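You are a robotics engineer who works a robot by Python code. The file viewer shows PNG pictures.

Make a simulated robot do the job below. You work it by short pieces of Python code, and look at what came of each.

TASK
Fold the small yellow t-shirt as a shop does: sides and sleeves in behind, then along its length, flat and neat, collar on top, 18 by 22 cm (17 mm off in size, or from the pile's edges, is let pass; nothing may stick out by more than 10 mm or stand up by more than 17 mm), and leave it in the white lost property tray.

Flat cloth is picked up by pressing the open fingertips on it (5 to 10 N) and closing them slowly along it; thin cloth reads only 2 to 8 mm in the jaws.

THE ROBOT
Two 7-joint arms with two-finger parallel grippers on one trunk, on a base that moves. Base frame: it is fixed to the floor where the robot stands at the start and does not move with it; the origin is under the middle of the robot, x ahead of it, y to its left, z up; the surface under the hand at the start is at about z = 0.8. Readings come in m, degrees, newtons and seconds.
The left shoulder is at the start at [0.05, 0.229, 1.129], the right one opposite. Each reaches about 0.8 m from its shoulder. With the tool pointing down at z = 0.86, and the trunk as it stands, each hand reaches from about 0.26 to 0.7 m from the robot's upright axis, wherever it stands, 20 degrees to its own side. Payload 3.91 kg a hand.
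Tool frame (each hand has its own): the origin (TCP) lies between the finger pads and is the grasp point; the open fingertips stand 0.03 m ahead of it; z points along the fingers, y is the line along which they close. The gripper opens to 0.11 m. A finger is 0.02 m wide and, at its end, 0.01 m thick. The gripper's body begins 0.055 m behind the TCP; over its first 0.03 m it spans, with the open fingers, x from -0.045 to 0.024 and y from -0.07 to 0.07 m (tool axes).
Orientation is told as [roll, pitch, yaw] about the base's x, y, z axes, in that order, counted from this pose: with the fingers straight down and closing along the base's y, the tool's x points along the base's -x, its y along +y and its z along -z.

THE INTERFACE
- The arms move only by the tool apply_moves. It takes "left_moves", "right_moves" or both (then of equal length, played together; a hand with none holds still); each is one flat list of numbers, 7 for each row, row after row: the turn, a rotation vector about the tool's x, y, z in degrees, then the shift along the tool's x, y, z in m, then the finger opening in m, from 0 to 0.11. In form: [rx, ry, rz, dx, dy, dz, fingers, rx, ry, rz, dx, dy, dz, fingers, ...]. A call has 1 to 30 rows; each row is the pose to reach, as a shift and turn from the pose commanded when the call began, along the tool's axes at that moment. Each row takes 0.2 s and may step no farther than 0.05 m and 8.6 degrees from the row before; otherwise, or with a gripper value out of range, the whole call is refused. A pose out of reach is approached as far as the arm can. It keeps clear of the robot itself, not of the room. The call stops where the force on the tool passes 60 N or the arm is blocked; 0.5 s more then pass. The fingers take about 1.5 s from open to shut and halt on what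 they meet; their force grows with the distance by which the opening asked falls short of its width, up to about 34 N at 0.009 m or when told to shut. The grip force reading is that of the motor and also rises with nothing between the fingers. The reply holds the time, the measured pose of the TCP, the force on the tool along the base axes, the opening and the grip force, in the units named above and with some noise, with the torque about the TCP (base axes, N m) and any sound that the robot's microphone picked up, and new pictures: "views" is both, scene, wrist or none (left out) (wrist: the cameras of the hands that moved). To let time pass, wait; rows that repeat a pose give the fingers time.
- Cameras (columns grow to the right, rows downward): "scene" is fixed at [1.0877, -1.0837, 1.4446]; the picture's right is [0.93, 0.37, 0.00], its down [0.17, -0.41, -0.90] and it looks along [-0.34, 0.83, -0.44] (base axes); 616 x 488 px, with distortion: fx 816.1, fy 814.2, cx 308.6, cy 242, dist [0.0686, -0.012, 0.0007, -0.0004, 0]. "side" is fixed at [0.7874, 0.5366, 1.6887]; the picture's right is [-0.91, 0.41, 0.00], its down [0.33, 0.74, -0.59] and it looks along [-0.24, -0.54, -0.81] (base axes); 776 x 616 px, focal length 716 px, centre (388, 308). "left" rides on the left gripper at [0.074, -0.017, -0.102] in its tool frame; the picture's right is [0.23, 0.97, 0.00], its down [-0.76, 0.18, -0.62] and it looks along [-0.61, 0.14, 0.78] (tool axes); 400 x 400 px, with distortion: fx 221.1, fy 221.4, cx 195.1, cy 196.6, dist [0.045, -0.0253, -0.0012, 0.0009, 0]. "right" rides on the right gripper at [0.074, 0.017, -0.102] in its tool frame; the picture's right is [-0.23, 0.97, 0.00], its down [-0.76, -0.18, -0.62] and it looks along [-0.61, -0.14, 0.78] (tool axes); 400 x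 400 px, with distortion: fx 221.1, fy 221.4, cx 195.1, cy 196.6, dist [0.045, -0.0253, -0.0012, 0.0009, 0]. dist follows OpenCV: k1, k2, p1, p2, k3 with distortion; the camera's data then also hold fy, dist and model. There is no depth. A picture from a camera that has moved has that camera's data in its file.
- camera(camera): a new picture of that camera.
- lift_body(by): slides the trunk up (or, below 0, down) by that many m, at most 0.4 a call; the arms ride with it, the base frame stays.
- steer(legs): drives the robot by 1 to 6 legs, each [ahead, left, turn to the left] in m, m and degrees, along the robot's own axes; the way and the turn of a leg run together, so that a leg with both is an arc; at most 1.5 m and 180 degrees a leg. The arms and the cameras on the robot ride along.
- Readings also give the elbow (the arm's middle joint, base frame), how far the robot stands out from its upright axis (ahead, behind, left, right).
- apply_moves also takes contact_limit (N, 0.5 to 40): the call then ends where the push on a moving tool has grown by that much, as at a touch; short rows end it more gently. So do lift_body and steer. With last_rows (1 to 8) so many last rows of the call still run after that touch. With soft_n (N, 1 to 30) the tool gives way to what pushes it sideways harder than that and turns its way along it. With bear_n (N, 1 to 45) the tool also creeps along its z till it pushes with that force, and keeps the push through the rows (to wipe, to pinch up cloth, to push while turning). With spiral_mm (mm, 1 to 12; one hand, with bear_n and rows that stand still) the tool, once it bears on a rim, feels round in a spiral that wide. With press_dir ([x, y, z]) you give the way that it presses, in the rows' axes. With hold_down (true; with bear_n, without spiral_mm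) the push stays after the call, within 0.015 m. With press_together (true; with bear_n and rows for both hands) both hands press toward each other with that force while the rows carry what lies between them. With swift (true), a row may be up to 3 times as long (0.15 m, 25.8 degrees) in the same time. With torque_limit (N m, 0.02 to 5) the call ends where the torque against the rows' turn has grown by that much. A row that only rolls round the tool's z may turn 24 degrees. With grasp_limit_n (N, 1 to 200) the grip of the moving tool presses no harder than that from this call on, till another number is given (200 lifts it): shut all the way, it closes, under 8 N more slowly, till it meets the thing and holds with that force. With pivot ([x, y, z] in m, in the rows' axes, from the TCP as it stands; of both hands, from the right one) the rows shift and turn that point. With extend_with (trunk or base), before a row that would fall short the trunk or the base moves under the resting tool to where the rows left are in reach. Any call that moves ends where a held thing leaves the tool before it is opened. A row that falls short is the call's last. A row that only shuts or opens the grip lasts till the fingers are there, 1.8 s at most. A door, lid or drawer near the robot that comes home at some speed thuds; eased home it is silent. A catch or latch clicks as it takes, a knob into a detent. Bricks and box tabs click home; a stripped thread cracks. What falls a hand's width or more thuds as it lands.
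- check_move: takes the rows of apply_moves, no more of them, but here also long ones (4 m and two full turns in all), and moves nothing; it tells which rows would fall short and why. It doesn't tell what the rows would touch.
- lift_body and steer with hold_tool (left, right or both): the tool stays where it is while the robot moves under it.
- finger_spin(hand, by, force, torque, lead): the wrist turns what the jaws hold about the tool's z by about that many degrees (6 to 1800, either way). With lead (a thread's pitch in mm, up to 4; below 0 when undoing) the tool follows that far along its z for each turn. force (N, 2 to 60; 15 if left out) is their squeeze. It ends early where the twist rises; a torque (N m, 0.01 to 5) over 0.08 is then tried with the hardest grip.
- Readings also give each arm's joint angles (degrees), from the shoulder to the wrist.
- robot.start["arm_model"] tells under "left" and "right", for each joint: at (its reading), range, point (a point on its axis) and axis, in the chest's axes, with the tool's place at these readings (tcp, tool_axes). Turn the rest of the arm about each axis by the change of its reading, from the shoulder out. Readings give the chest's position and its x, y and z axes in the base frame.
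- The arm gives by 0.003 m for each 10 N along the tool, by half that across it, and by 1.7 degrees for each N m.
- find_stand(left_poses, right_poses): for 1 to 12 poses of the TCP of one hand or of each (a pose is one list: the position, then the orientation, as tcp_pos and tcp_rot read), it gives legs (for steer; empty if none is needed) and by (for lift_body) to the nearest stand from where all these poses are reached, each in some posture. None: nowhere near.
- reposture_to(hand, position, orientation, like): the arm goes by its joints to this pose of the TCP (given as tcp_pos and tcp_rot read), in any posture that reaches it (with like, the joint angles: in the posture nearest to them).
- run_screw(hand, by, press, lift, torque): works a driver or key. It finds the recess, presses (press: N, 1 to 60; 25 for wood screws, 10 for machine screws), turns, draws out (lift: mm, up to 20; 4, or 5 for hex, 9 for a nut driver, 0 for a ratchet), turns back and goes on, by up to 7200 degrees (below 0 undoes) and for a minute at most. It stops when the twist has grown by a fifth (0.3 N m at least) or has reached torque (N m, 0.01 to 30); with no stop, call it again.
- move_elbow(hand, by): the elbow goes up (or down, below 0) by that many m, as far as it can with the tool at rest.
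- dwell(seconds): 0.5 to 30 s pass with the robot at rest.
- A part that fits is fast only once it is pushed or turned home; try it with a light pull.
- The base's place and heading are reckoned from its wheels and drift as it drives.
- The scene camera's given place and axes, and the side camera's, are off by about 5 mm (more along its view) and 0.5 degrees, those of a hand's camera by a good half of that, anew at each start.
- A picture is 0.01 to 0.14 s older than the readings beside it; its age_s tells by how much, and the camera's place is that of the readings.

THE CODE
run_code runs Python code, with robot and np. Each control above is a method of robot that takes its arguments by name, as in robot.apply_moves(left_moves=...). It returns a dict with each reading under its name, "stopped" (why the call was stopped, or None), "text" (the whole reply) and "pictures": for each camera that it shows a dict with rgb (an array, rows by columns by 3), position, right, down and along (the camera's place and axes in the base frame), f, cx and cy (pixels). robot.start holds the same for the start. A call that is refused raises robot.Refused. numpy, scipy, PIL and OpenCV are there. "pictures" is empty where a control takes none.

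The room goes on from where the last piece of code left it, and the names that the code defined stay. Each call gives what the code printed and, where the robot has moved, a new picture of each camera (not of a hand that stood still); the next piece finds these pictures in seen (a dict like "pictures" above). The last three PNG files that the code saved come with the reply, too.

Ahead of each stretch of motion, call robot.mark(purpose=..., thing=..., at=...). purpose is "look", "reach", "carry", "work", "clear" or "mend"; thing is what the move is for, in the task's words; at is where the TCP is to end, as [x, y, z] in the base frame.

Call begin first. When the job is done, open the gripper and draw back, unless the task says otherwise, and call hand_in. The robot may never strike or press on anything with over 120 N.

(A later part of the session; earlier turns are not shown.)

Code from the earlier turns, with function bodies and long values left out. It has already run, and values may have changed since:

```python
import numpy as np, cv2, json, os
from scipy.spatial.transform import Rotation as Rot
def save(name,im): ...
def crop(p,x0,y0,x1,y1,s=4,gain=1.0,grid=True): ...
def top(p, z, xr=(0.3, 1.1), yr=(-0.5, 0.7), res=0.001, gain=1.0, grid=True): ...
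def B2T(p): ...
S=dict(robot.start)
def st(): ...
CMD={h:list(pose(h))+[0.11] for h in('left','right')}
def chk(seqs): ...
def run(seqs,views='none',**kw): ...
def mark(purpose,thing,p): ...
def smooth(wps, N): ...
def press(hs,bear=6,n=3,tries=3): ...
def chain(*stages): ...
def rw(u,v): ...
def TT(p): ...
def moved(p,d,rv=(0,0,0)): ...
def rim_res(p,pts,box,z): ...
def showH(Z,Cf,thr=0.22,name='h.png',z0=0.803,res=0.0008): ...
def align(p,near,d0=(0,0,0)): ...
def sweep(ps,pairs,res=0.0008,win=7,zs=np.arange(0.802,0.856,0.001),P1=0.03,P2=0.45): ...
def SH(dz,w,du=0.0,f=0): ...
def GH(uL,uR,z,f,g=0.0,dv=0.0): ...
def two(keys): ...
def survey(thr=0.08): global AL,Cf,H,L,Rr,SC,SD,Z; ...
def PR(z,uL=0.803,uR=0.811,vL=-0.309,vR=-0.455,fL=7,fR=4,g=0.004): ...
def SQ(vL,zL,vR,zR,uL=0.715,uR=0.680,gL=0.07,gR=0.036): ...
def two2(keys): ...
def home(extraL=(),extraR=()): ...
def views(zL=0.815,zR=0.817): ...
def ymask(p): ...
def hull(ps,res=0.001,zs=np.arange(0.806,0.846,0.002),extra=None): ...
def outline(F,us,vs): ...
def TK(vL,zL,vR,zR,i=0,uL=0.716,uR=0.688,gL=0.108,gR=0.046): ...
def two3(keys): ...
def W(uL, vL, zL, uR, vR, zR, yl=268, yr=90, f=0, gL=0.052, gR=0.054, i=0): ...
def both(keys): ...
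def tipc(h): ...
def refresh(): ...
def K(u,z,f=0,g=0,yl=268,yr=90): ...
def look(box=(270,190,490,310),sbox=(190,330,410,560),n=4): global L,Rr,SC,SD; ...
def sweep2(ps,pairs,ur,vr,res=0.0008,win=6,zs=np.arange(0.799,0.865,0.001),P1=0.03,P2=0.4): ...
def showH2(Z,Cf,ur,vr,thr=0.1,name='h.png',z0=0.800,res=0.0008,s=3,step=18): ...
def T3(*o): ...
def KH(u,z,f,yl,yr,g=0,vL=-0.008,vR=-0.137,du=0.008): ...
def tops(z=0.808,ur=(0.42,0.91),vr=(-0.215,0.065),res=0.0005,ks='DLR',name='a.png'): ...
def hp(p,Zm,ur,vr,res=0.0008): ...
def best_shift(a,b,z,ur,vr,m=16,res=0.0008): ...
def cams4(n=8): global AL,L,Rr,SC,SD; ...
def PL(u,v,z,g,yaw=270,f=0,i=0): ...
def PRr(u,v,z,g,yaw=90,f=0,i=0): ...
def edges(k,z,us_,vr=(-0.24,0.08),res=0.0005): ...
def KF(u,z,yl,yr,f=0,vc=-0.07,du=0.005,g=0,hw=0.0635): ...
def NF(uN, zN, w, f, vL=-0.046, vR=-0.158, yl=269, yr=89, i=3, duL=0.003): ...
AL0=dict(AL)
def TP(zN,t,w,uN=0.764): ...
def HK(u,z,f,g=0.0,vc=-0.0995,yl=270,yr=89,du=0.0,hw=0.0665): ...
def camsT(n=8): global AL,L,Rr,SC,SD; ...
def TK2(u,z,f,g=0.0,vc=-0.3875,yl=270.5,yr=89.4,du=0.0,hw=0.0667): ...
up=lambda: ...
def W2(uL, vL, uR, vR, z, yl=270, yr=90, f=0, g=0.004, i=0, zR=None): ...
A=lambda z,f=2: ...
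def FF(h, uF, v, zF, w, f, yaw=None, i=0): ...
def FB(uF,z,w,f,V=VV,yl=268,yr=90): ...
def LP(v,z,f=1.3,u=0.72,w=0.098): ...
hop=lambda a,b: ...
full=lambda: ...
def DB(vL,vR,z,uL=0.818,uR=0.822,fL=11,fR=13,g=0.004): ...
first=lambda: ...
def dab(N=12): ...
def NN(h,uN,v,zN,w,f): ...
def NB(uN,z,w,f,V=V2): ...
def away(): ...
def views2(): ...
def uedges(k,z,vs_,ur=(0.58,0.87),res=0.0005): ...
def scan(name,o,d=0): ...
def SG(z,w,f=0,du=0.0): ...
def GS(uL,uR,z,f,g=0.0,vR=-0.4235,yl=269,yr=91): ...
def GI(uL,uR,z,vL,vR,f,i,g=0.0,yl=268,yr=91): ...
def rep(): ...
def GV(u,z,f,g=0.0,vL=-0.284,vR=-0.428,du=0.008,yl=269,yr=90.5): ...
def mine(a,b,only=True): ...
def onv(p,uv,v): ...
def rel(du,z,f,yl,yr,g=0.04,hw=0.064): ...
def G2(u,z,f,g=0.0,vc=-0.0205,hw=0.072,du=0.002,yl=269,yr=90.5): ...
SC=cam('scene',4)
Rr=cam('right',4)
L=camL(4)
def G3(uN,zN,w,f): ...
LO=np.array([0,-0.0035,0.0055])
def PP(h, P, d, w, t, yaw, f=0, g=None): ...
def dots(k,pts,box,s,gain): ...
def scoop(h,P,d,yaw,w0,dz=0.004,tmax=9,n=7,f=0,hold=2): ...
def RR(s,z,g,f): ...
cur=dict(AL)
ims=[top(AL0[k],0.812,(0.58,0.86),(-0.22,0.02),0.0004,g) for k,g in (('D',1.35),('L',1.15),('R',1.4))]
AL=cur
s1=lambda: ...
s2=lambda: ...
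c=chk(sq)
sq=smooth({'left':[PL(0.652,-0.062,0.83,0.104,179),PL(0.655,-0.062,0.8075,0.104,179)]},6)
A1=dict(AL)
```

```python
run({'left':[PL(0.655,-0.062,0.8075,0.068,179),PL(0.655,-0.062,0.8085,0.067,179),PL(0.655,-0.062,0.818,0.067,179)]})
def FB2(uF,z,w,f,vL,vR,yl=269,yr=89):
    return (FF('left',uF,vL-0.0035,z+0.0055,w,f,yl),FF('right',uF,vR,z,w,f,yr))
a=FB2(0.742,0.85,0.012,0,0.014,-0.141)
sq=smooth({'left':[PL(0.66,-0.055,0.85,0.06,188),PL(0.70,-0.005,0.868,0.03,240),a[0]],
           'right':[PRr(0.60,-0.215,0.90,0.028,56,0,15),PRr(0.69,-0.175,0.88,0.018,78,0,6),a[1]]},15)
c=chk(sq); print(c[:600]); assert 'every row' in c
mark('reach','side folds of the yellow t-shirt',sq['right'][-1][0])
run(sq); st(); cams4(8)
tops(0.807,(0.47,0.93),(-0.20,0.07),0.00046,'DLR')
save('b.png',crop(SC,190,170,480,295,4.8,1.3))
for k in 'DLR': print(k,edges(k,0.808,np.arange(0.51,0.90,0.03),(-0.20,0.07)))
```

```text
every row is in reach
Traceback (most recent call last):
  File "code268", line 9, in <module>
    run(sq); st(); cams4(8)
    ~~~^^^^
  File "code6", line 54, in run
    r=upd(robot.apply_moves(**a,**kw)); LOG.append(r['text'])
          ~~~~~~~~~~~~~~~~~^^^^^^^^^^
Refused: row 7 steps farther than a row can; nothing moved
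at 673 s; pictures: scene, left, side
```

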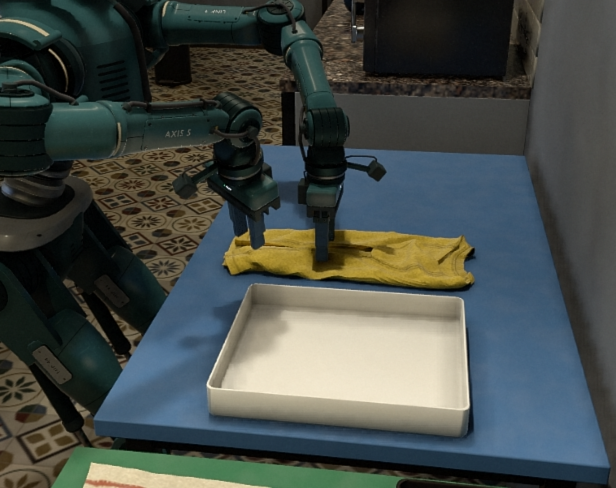

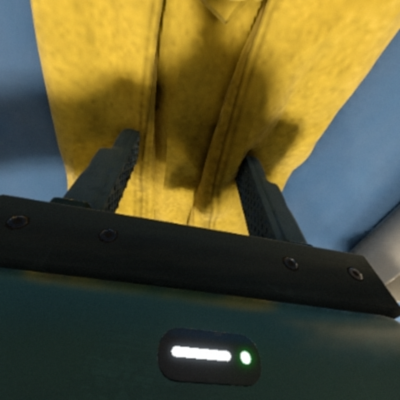

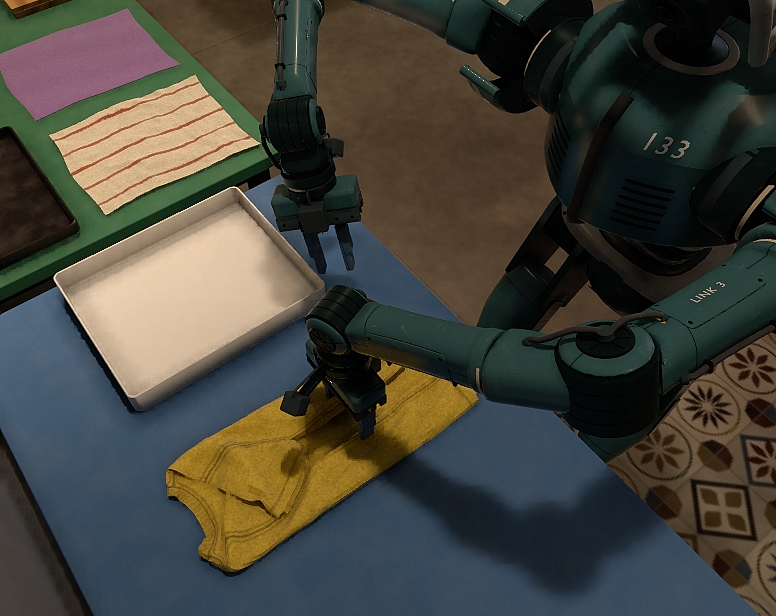

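```python
def smo(wps,N):
    while True:
        s=smooth(wps,N); ok=True
        for h,l in s.items():
            l=[tuple(CMD[h])]+l
            for a_,b_ in zip(l,l[1:]):
                if np.linalg.norm(a_[0]-b_[0])>0.049 or np.degrees(Rot.from_matrix(a_[1].T@b_[1]).magnitude())>8.4: ok=False
        if ok: return s
        N+=1
sq=smo({'left':[PL(0.66,-0.055,0.85,0.06,188),PL(0.70,-0.005,0.868,0.03,240),a[0]],
           'right':[PRr(0.60,-0.215,0.90,0.028,56,0,15),PRr(0.69,-0.175,0.88,0.018,78,0,6),a[1]]},15)
c=chk(sq); print(len(sq['left']),c[:600]); assert 'every row' in c
mark('reach','side folds of the yellow t-shirt',sq['right'][-1][0])
run(sq); st(); cams4(8)
tops(0.807,(0.47,0.93),(-0.20,0.07),0.00046,'DLR')
save('b.png',crop(SC,190,170,480,295,4.8,1.3))
for k in 'DLR': print(k,edges(k,0.808,np.arange(0.51,0.90,0.03),(-0.20,0.07)))
```

```text
16 every row is in reach
t 676.9 stopped None
left T [0.7356 0.0097 0.8839] rpy [ -0.3   0.  -91.3] w 0.0113 gf 0.1 F [-0.2 -0.7  0. ] q [97.9, 3.7, -117.8, 60.6, -68.5, 71.1, 140.1] el [0.54 0.22 1.16]
right T [ 0.7357 -0.1409  0.8784] rpy [-0.2  0.  89.2] w 0.0137 gf 0.0 F [-0.8  0.1 -0.4] q [95.2, 22.5, -111.2, 72.7, 100.6, -73.2, -41.6] el [ 0.53 -0.34  1.15]
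chest [ 0.184 -0.008  1.131] [0.1773, 0.0348, 13.5]
D [(0.51, -0.053, -0.145, 0.092), (0.54, -0.076, -0.141, 0.065), (0.57, 0.027, -0.145, 0.173), (0.6, 0.027, -0.147, 0.174), (0.63, 0.027, -0.026, 0.053), (0.66, 0.025, -0.018, 0.044), (0.69, 0.013, -0.017, 0.03), (0.72, 0.025, -0.154, 0.179), (0.75, 0.024, -0.154, 0.179), (0.78, 0.024, -0.154, 0.179), (0.81, 0.023, -0.155, 0.179), (0.84, 0.022, -0.157, 0.18), (0.87, 0.022, -0.155, 0.177), (0.9, 0.009, -0.143, 0.152)]
L [None, None, (0.57, -0.089, -0.092, 0.003), (0.6, 0.012, -0.092, 0.104), (0.63, 0.026, -0.094, 0.12), (0.66, 0.025, -0.094, 0.12), (0.69, 0.024, -0.095, 0.119), (0.72, 0.024, -0.003, 0.027), (0.75, 0.023, -0.096, 0.119), (0.78, 0.023, -0.021, 0.044), (0.81, 0.021, -0.079, 0.1), (0.84, 0.021, -0.098, 0.119), (0.87, 0.02, -0.098, 0.119), (0.9, 0.01, -0.042, 0.052)]
R [None, None, (0.57, -0.014, -0.078, 0.064), (0.6, -0.028, -0.146, 0.118), (0.63, -0.029, -0.149, 0.12), (0.66, -0.028, -0.153, 0.125), (0.69, -0.028, -0.152, 0.125), (0.72, -0.131, -0.151, 0.02), (0.75, -0.028, -0.151, 0.123), (0.78, -0.109, -0.153, 0.045), (0.81, -0.064, -0.155, 0.092), (0.84, -0.029, -0.155, 0.126), (0.87, -0.027, -0.152, 0.125), (0.9, -0.027, -0.12, 0.093)]
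at 677 s; pictures: scene, right, left, side, a.png, b.png
```

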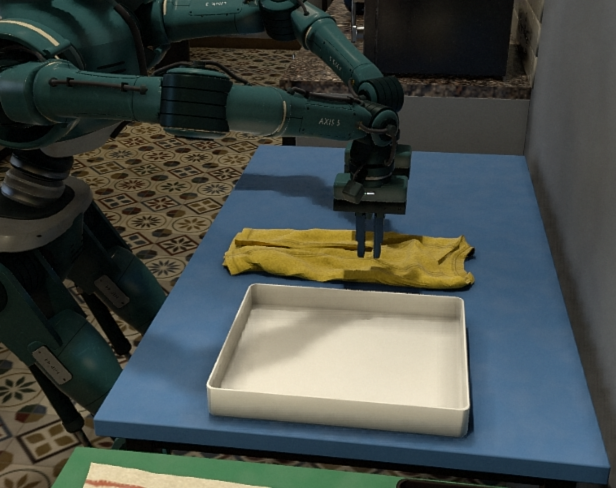

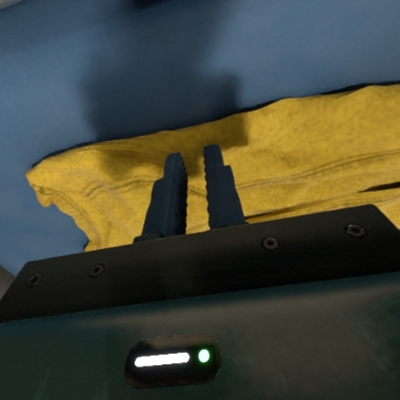

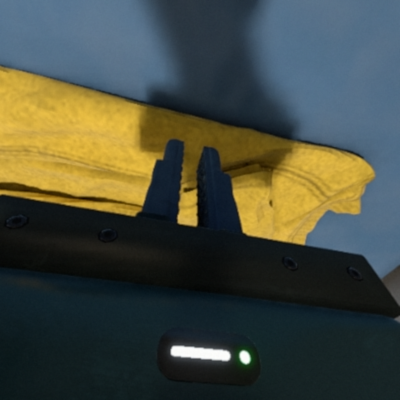

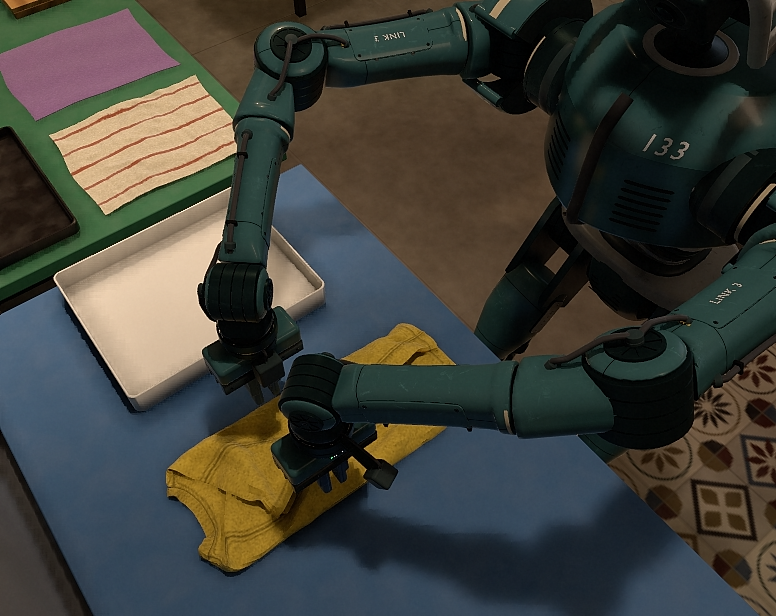

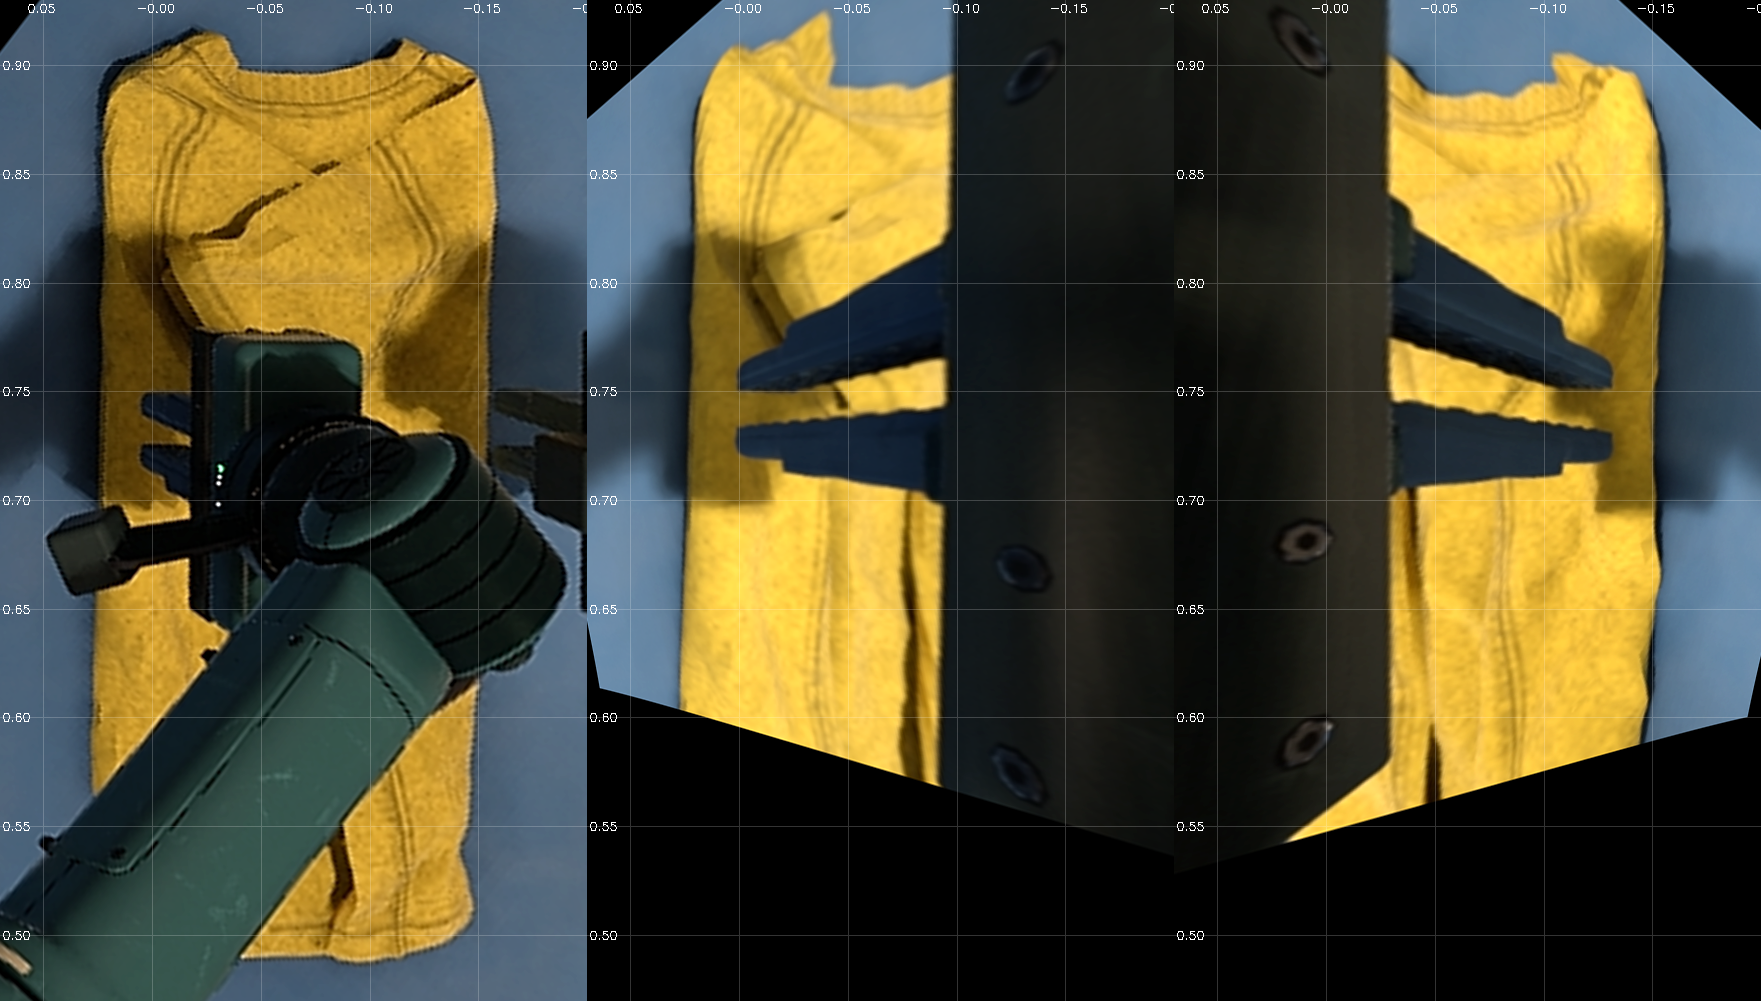

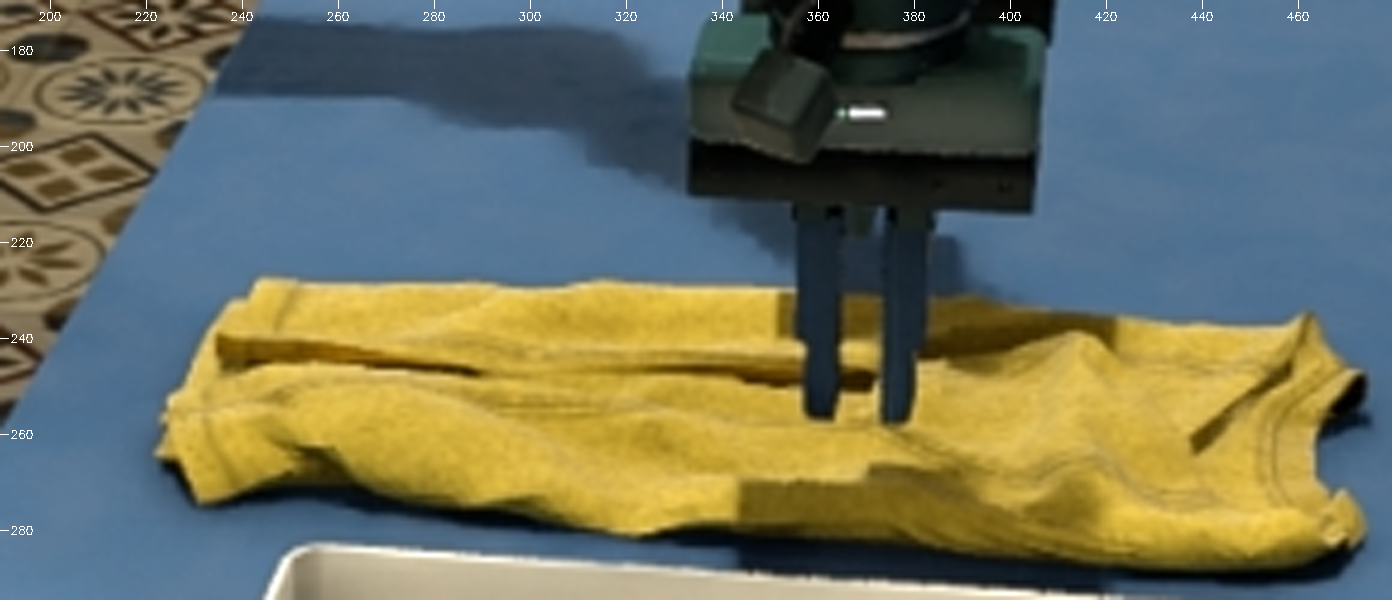

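```python
def IR(h,uF,v,z,w,f=-0.5,i=3,yaw=None):
    o=LO if h=='left' else np.zeros(3)
    return FF(h,uF,v+o[1],z+o[2],w,f,yaw or (269 if h=='left' else 90),i)
def iron(uF,vL,vR,w1=0.108,N=8,yl=269,yr=90,f=-0.5):
    press(['left','right'],N,3)
    z={h:tipc(h)[2]-(0.0055 if h=='left' else 0) for h in CMD}
    ws=np.linspace(0.022,w1,9)
    run({'left':[IR('left',uF,vL,z['left'],w,f,yaw=yl) for w in ws],'right':[IR('right',uF,vR,z['right'],w,f,yaw=yr) for w in ws]},bear_n=N)
    print({h:B2T(S[h+'_torque']).round(3) for h in CMD})
sq=smo({'left':[IR('left',0.75,0.021,0.825,0.012),IR('left',0.752,0.016,0.807,0.012)],'right':[IR('right',0.75,-0.149,0.825,0.012),IR('right',0.752,-0.143,0.807,0.012)]},6)
mark('work','side folds of the yellow t-shirt, crease them',IR('right',0.752,-0.143,0.803,0.108)[0])
run(sq); iron(0.752,0.016,-0.143); st(); cams4(6)
tops(0.805,(0.56,0.84),(-0.19,0.06),0.00042,'DLR')
save('b.png',crop(SC,190,170,480,295,4.8,1.3))
```

```text
press {'left': (np.float64(0.8389), array([-0.5,  0.1,  7.1])), 'right': (np.float64(0.8312), array([-2.1, -0.9,  8.3]))}
{'left': array([ 0.02 , -0.252,  0.   ]), 'right': array([ 0.077, -0.4  , -0.04 ])}
t 682.1 stopped None
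left T [0.6993 0.0133 0.8387] rpy [  0.1  -3.3 -91.1] w 0.1072 gf 0.1 F [ 1.5 -0.8  6.4] q [95.7, 8.7, -120.0, 72.7, -72.9, 61.5, 147.4] el [0.54 0.25 1.15]
right T [ 0.7007 -0.1429  0.831 ] rpy [-0.1 -2.9 90.1] w 0.1076 gf 0.2 F [ 1.2 -0.3  7.2] q [90.7, 27.1, -112.2, 81.4, 96.0, -66.2, -37.8] el [ 0.52 -0.36  1.13]
chest [ 0.183 -0.009  1.133] [0.1774, 0.0348, 13.5]
at 682 s; pictures: scene, right, left, side, a.png, b.png
```

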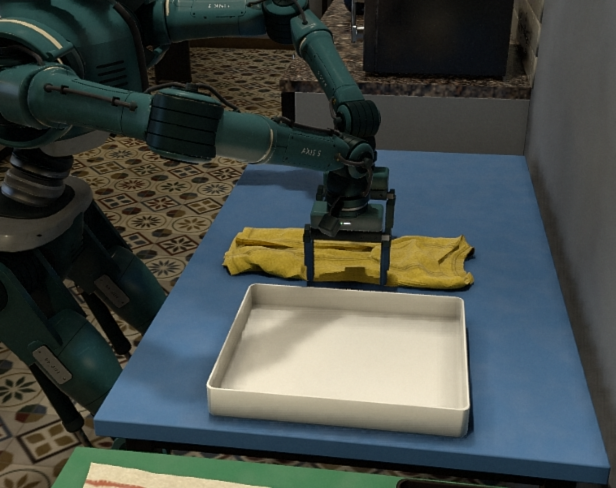

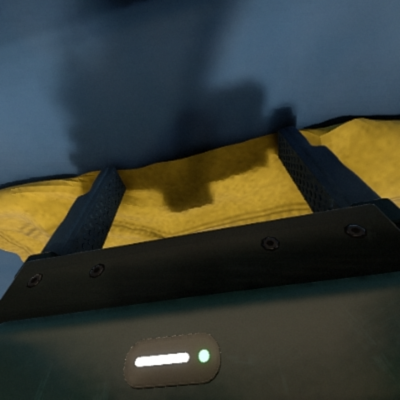

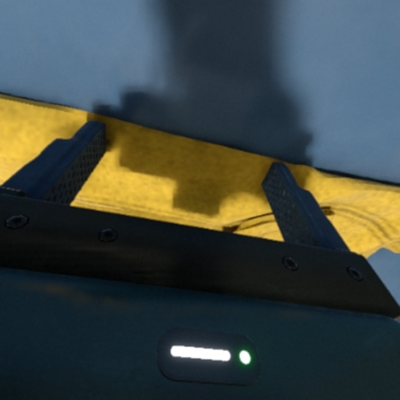

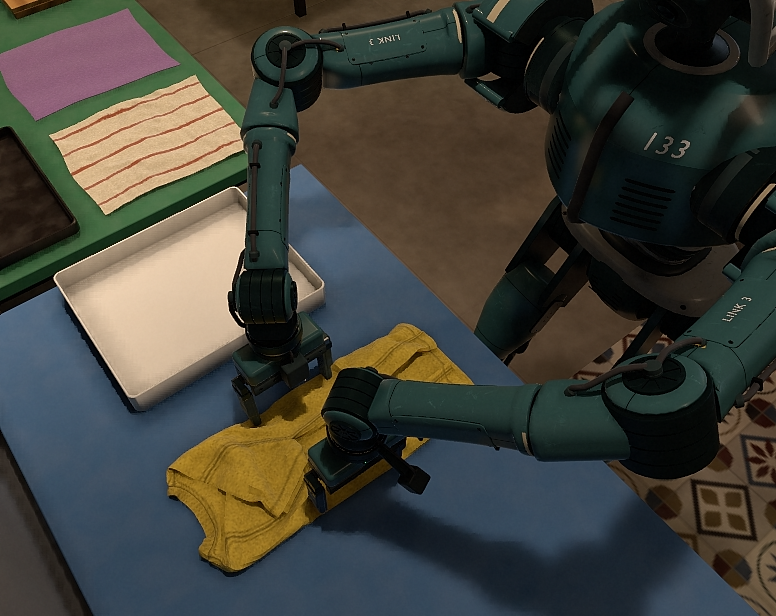

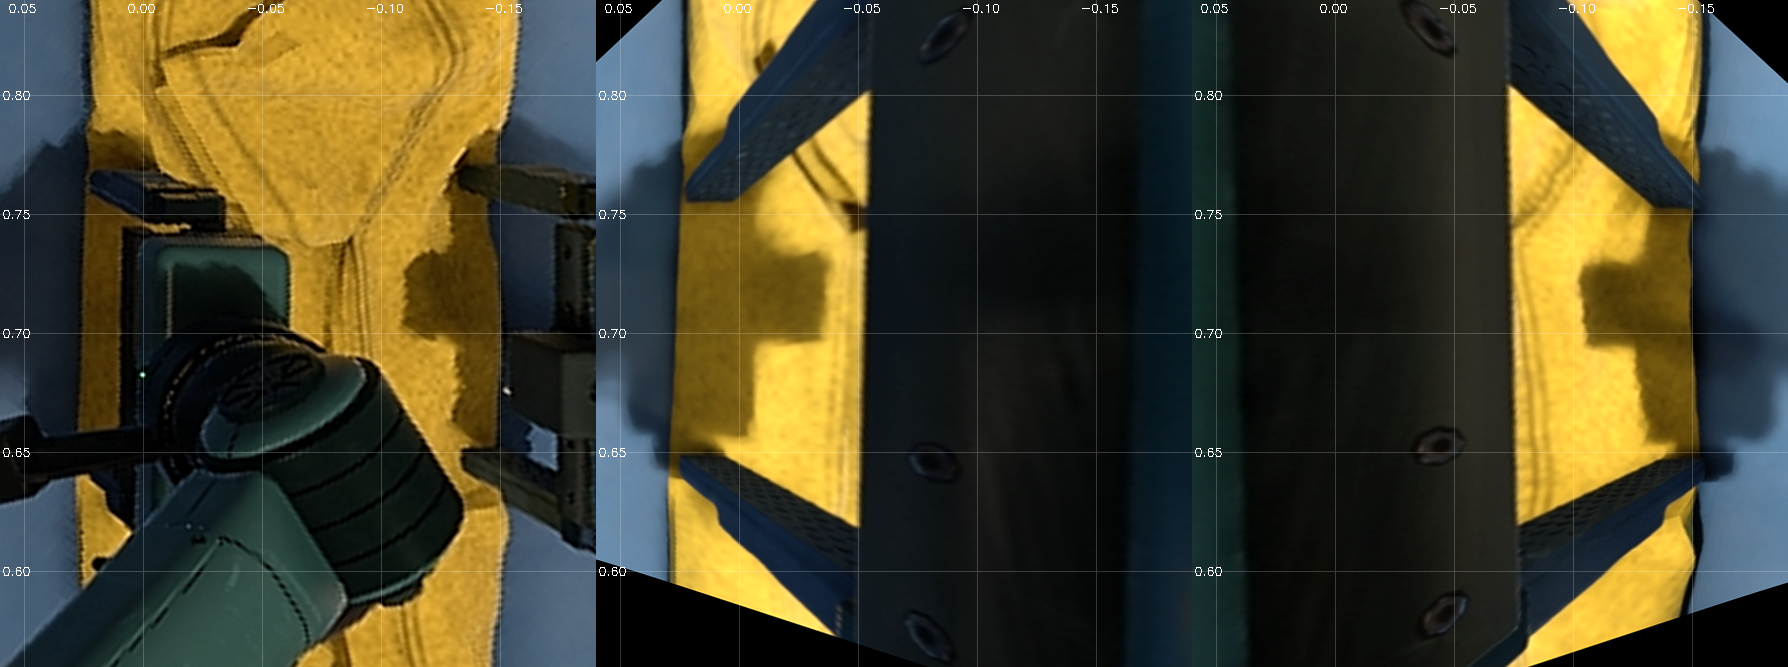

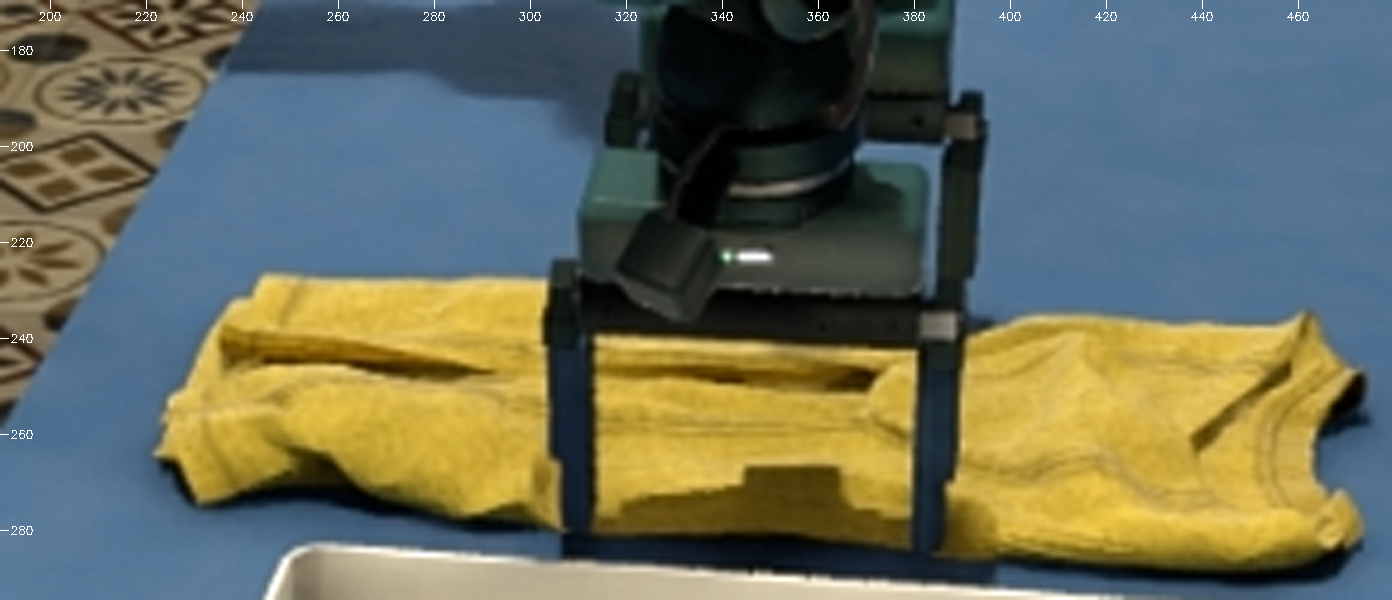

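```python
def iron(uF,vL,vR,w1=0.108,N=8,yl=269,yr=90,fL=0.2,fR=0.7):
    press(['left','right'],N,3)
    z={h:tipc(h)[2]-(0.0055 if h=='left' else 0) for h in CMD}
    ws=np.linspace(0.022,w1,9)
    run({'left':[IR('left',uF,vL,z['left'],w,fL,yaw=yl) for w in ws],'right':[IR('right',uF,vR,z['right'],w,fR,yaw=yr) for w in ws]},bear_n=N)
    print({h:B2T(S[h+'_torque']).round(3) for h in CMD})
sq=smo({'left':[IR('left',0.75,0.016,0.825,0.104),IR('left',0.70,0.02,0.838,0.055),IR('left',0.657,0.022,0.825,0.014),IR('left',0.655,0.019,0.807,0.012)],
        'right':[IR('right',0.75,-0.143,0.825,0.104),IR('right',0.70,-0.147,0.838,0.055),IR('right',0.657,-0.148,0.825,0.014),IR('right',0.655,-0.142,0.807,0.012)]},12)
c=chk(chain(lambda:sq,lambda:{'left':[IR('left',0.655,0.019,0.802,0.108)],'right':[IR('right',0.655,-0.142,0.802,0.108)]})); print(c[:400]); assert 'every row' in c
mark('work','side folds of the yellow t-shirt, crease them',IR('right',0.655,-0.142,0.803,0.108)[0])
run(sq); iron(0.655,0.019,-0.142); st(); cams4(6)
tops(0.805,(0.46,0.76),(-0.19,0.06),0.00042,'DLR')
save('b.png',crop(SC,190,170,480,295,4.8,1.3))
```

```text
every row is in reach
off right [-0.0019 -0.0012 -0.0047] 1.1
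press {'left': (np.float64(0.8381), array([-0.4,  0.4,  7.9])), 'right': (np.float64(0.8303), array([-2.2, -1.6,  8.8]))}
{'left': array([-0.009, -0.204, -0.02 ]), 'right': array([ 0.072,  0.126, -0.05 ])}
t 688.4 stopped None
left T [0.6016 0.0161 0.8375] rpy [  0.3  -3.1 -91.3] w 0.108 gf 0.0 F [ 1.1 -1.1  7. ] q [101.7, 13.5, -123.6, 98.8, -81.6, 55.1, 168.3] el [0.54 0.27 1.18]
right T [ 0.6014 -0.1429  0.8306] rpy [-0.6 -3.6 89.6] w 0.1072 gf 0.0 F [2.2 0.3 9.2] q [93.2, 36.7, -115.0, 107.7, 85.9, -63.6, -18.6] el [ 0.49 -0.41  1.14]
chest [ 0.184 -0.008  1.132] [0.1774, 0.0348, 13.5]
at 688 s; pictures: scene, right, left, side, a.png, b.png
```

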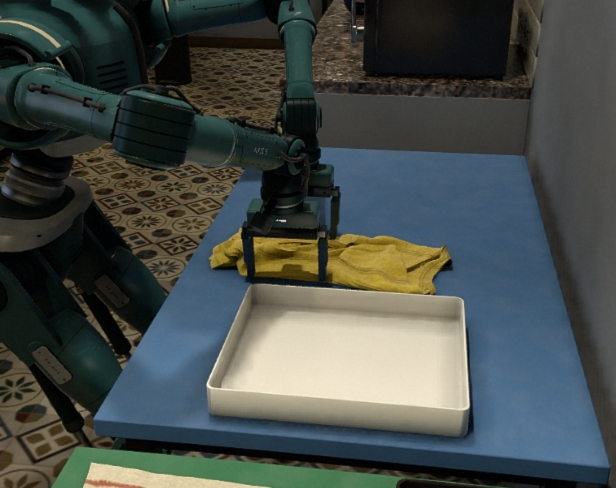

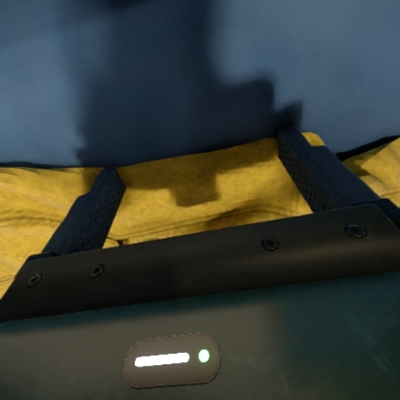

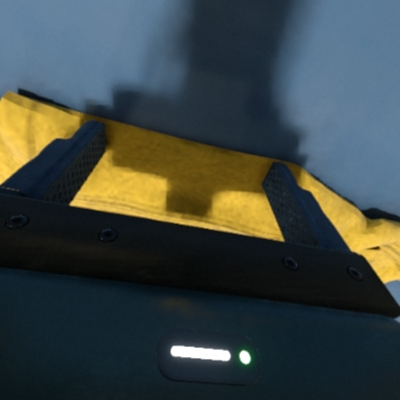

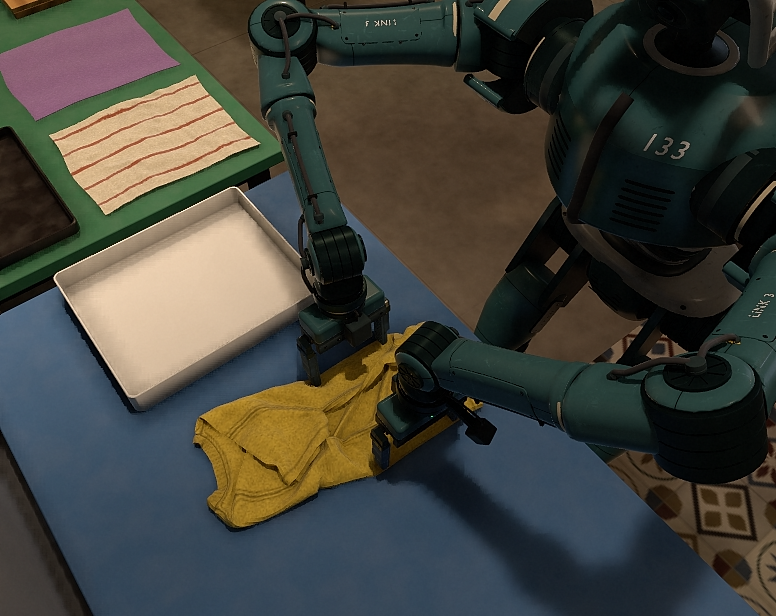

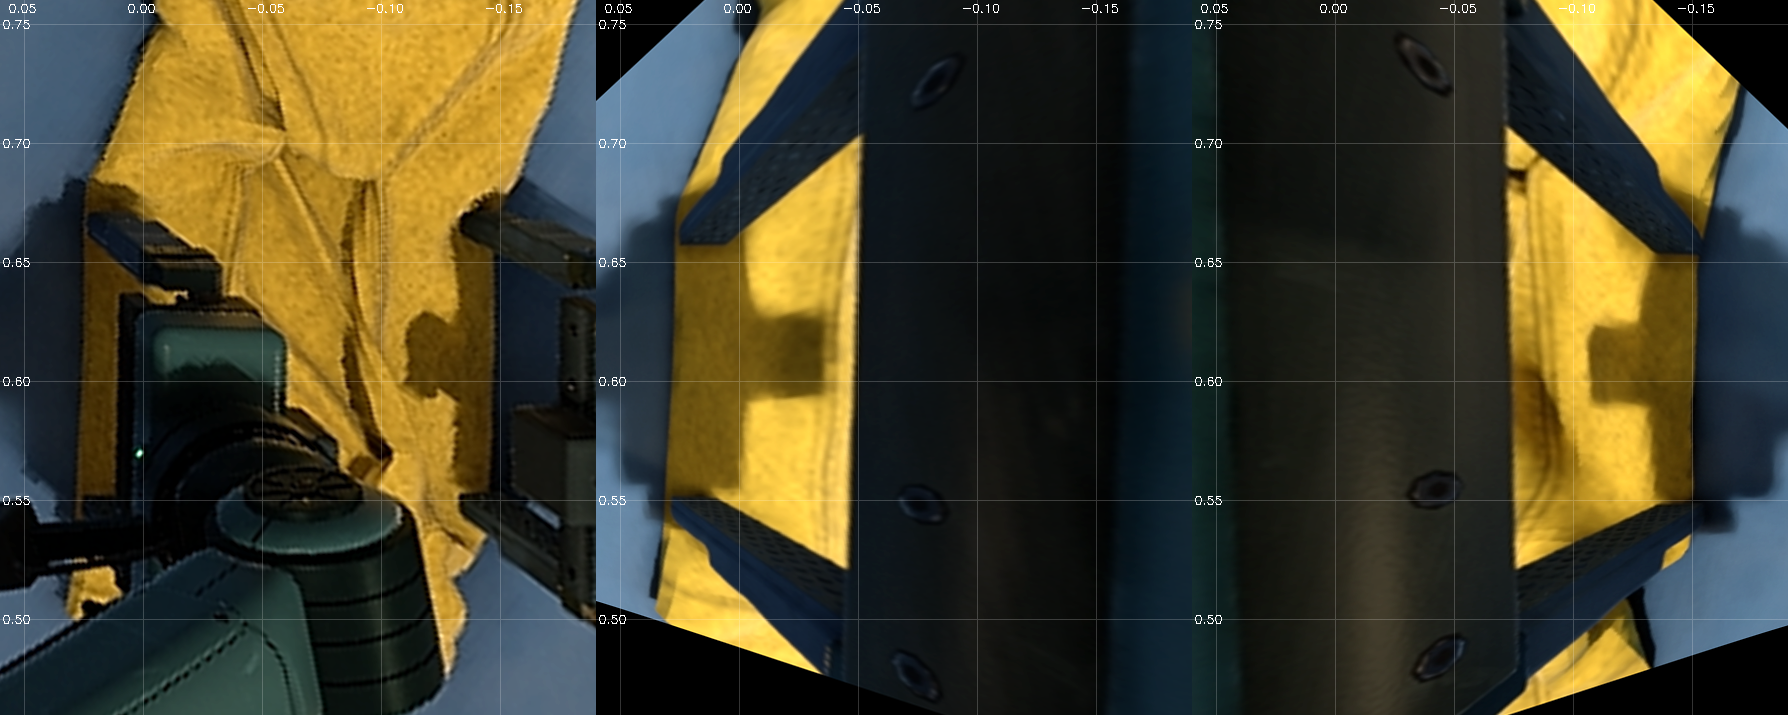

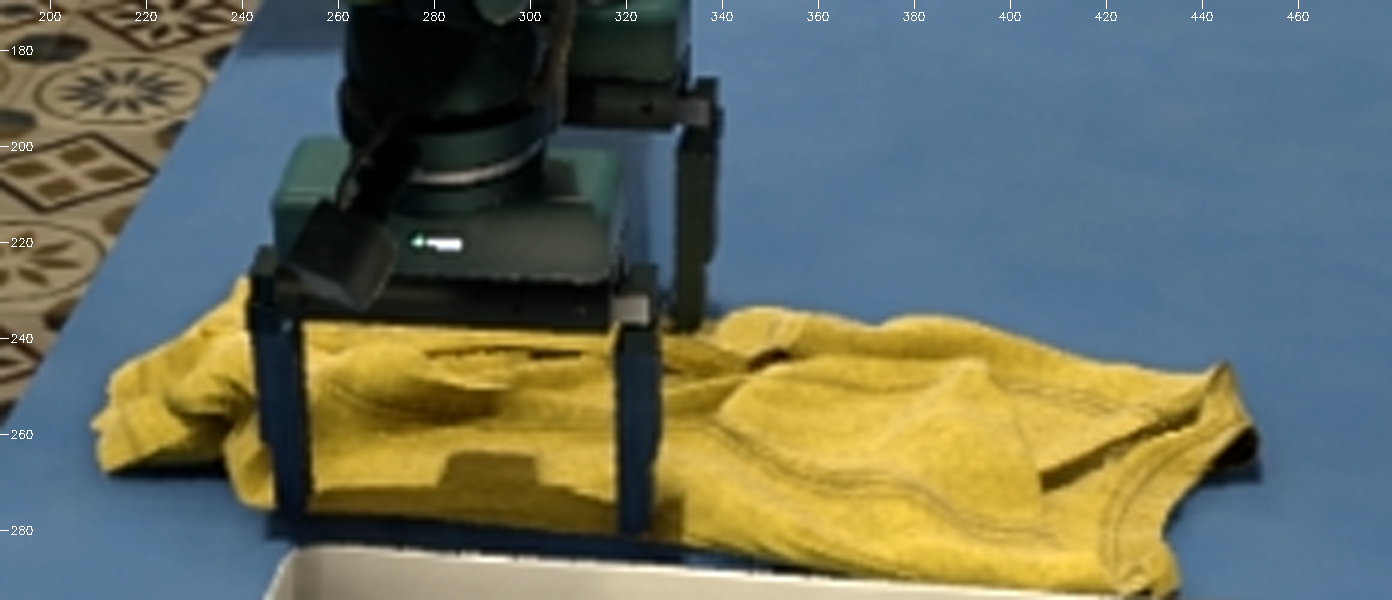

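```python
zR=tipc('right')[2]
sq=smo({'right':[IR('right',0.655+0.06,-0.142,zR,0.108,0.2)]},10)
c=chk(sq); print(c[:400]); assert 'every row' in c
mark('mend','right side of the yellow t-shirt, slide it back straight',sq['right'][-1][0])
run(sq,bear_n=6); st(); cams4(6)
tops(0.806,(0.44,0.93),(-0.22,0.07),0.0005,'DLR')
save('b.png',crop(SC,190,170,480,300,4.8,1.3))
```

```text
every row is in reach
t 690.8 stopped None
left T [0.6013 0.0161 0.8376] rpy [  0.3  -3.1 -91.3] w 0.108 gf 0.0 F [ 1.2 -1.2  6.4] q [101.7, 13.5, -123.6, 98.8, -81.5, 55.1, 168.3] el [0.54 0.27 1.18]
right T [ 0.6583 -0.1437  0.8304] rpy [-0.5 -2.9 90.2] w 0.108 gf 0.1 F [-2.7 -0.2  6.4] q [91.2, 32.1, -112.1, 93.6, 90.9, -65.8, -29.5] el [ 0.5  -0.39  1.13]
chest [ 0.183 -0.008  1.132] [0.1773, 0.0348, 13.5]
at 696 s; pictures: scene, right, side, a.png, b.png
```

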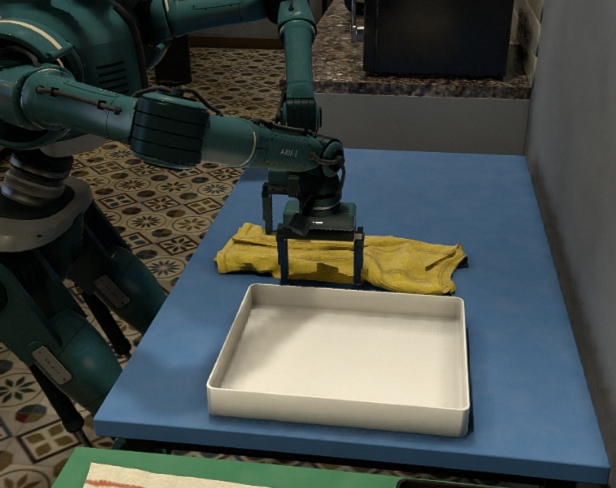

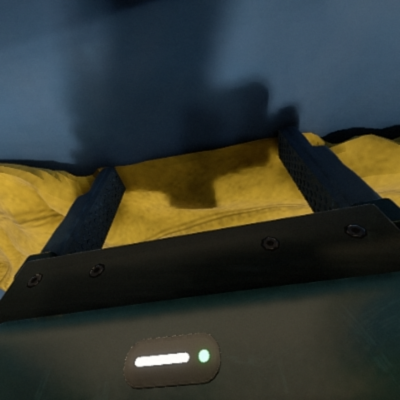

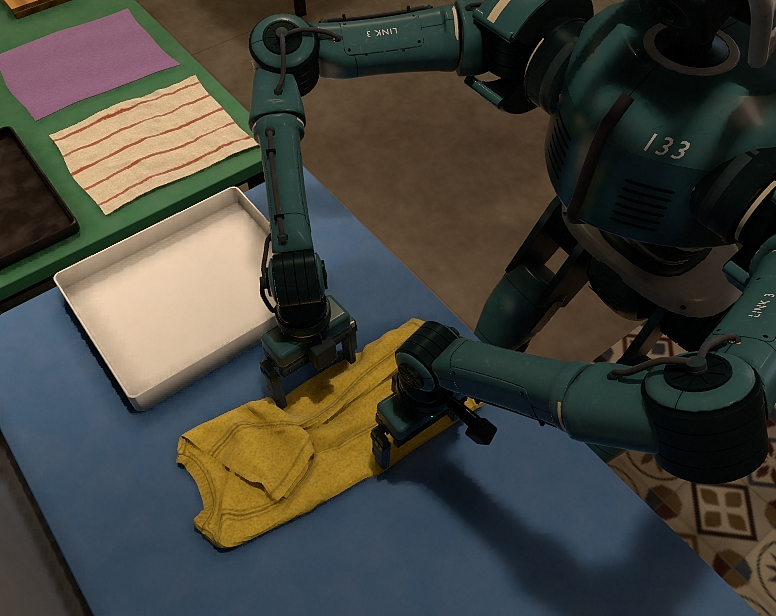

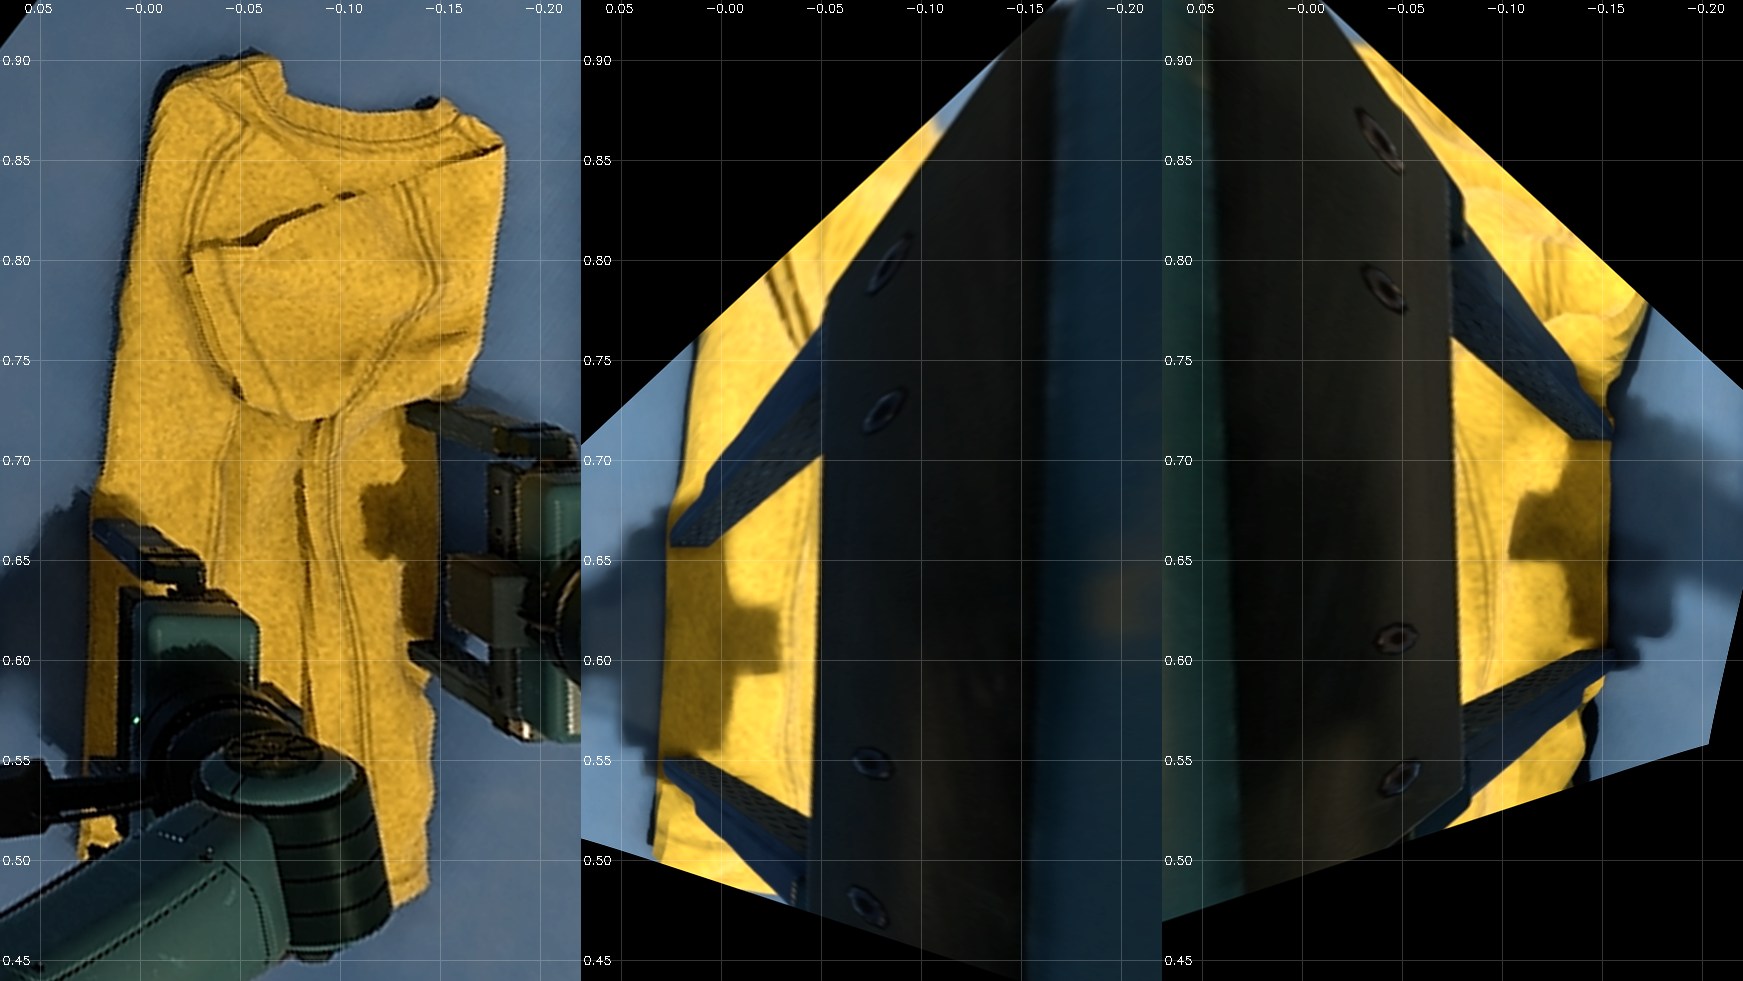

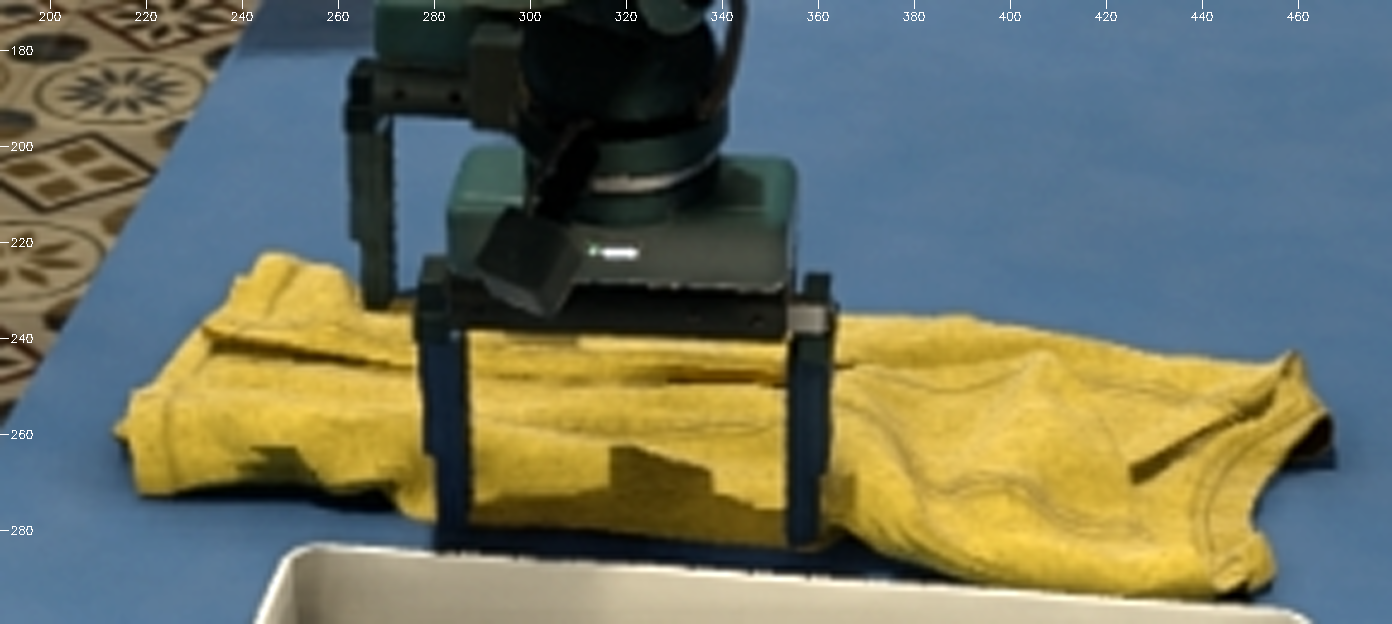

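```python
pL,RL0,gL=CMD['left']; pR,RR0,gR=CMD['right']
sq=smo({'left':[(pL+[0,0,0.028],RL0@Rot.from_euler('z',2,degrees=True).as_matrix(),0.10),PL(0.555,0.012,0.875,0.07,256,1),PL(0.505,0.005,0.868,0.046,249,2)],
        'right':[(pR+[0,0,0.028],RR0,0.10),PRr(0.575,-0.135,0.872,0.07,90,1),PRr(0.492,-0.122,0.865,0.046,88,2)]},13)
c=chk(sq); print(c[:600]); assert 'every row' in c
mark('reach','hem of the yellow t-shirt',sq['right'][-1][0])
run(sq); st(); cams4(8)
tops(0.806,(0.44,0.93),(-0.22,0.07),0.0005,'DLR')
save('b.png',crop(SC,190,170,480,300,4.8,1.3))
save('c.png',np.hstack([top(AL[k],0.806,(0.44,0.60),(-0.17,0.06),0.00025,g) for k,g in (('L',1.15),('R',1.3))]))
```

```text
every row is in reach
t 699.1 stopped None
left T [0.5046 0.0025 0.9003] rpy [   1.4    0.8 -110.9] w 0.0464 gf 0.1 F [-0.2 -0.7 -0.2] q [111.8, 11.3, -117.9, 118.8, -82.3, 60.5, 169.8] el [0.52 0.26 1.24]
right T [ 0.4924 -0.122   0.8918] rpy [-1.8  0.4 87.9] w 0.0464 gf 0.0 F [-1.  -0.1 -0.8] q [101.3, 36.0, -112.7, 132.3, 84.2, -72.7, 7.5] el [ 0.49 -0.41  1.18]
chest [ 0.185 -0.008  1.132] [0.1773, 0.0348, 13.5]
at 699 s; pictures: scene, right, left, side, a.png, b.png, c.png
```

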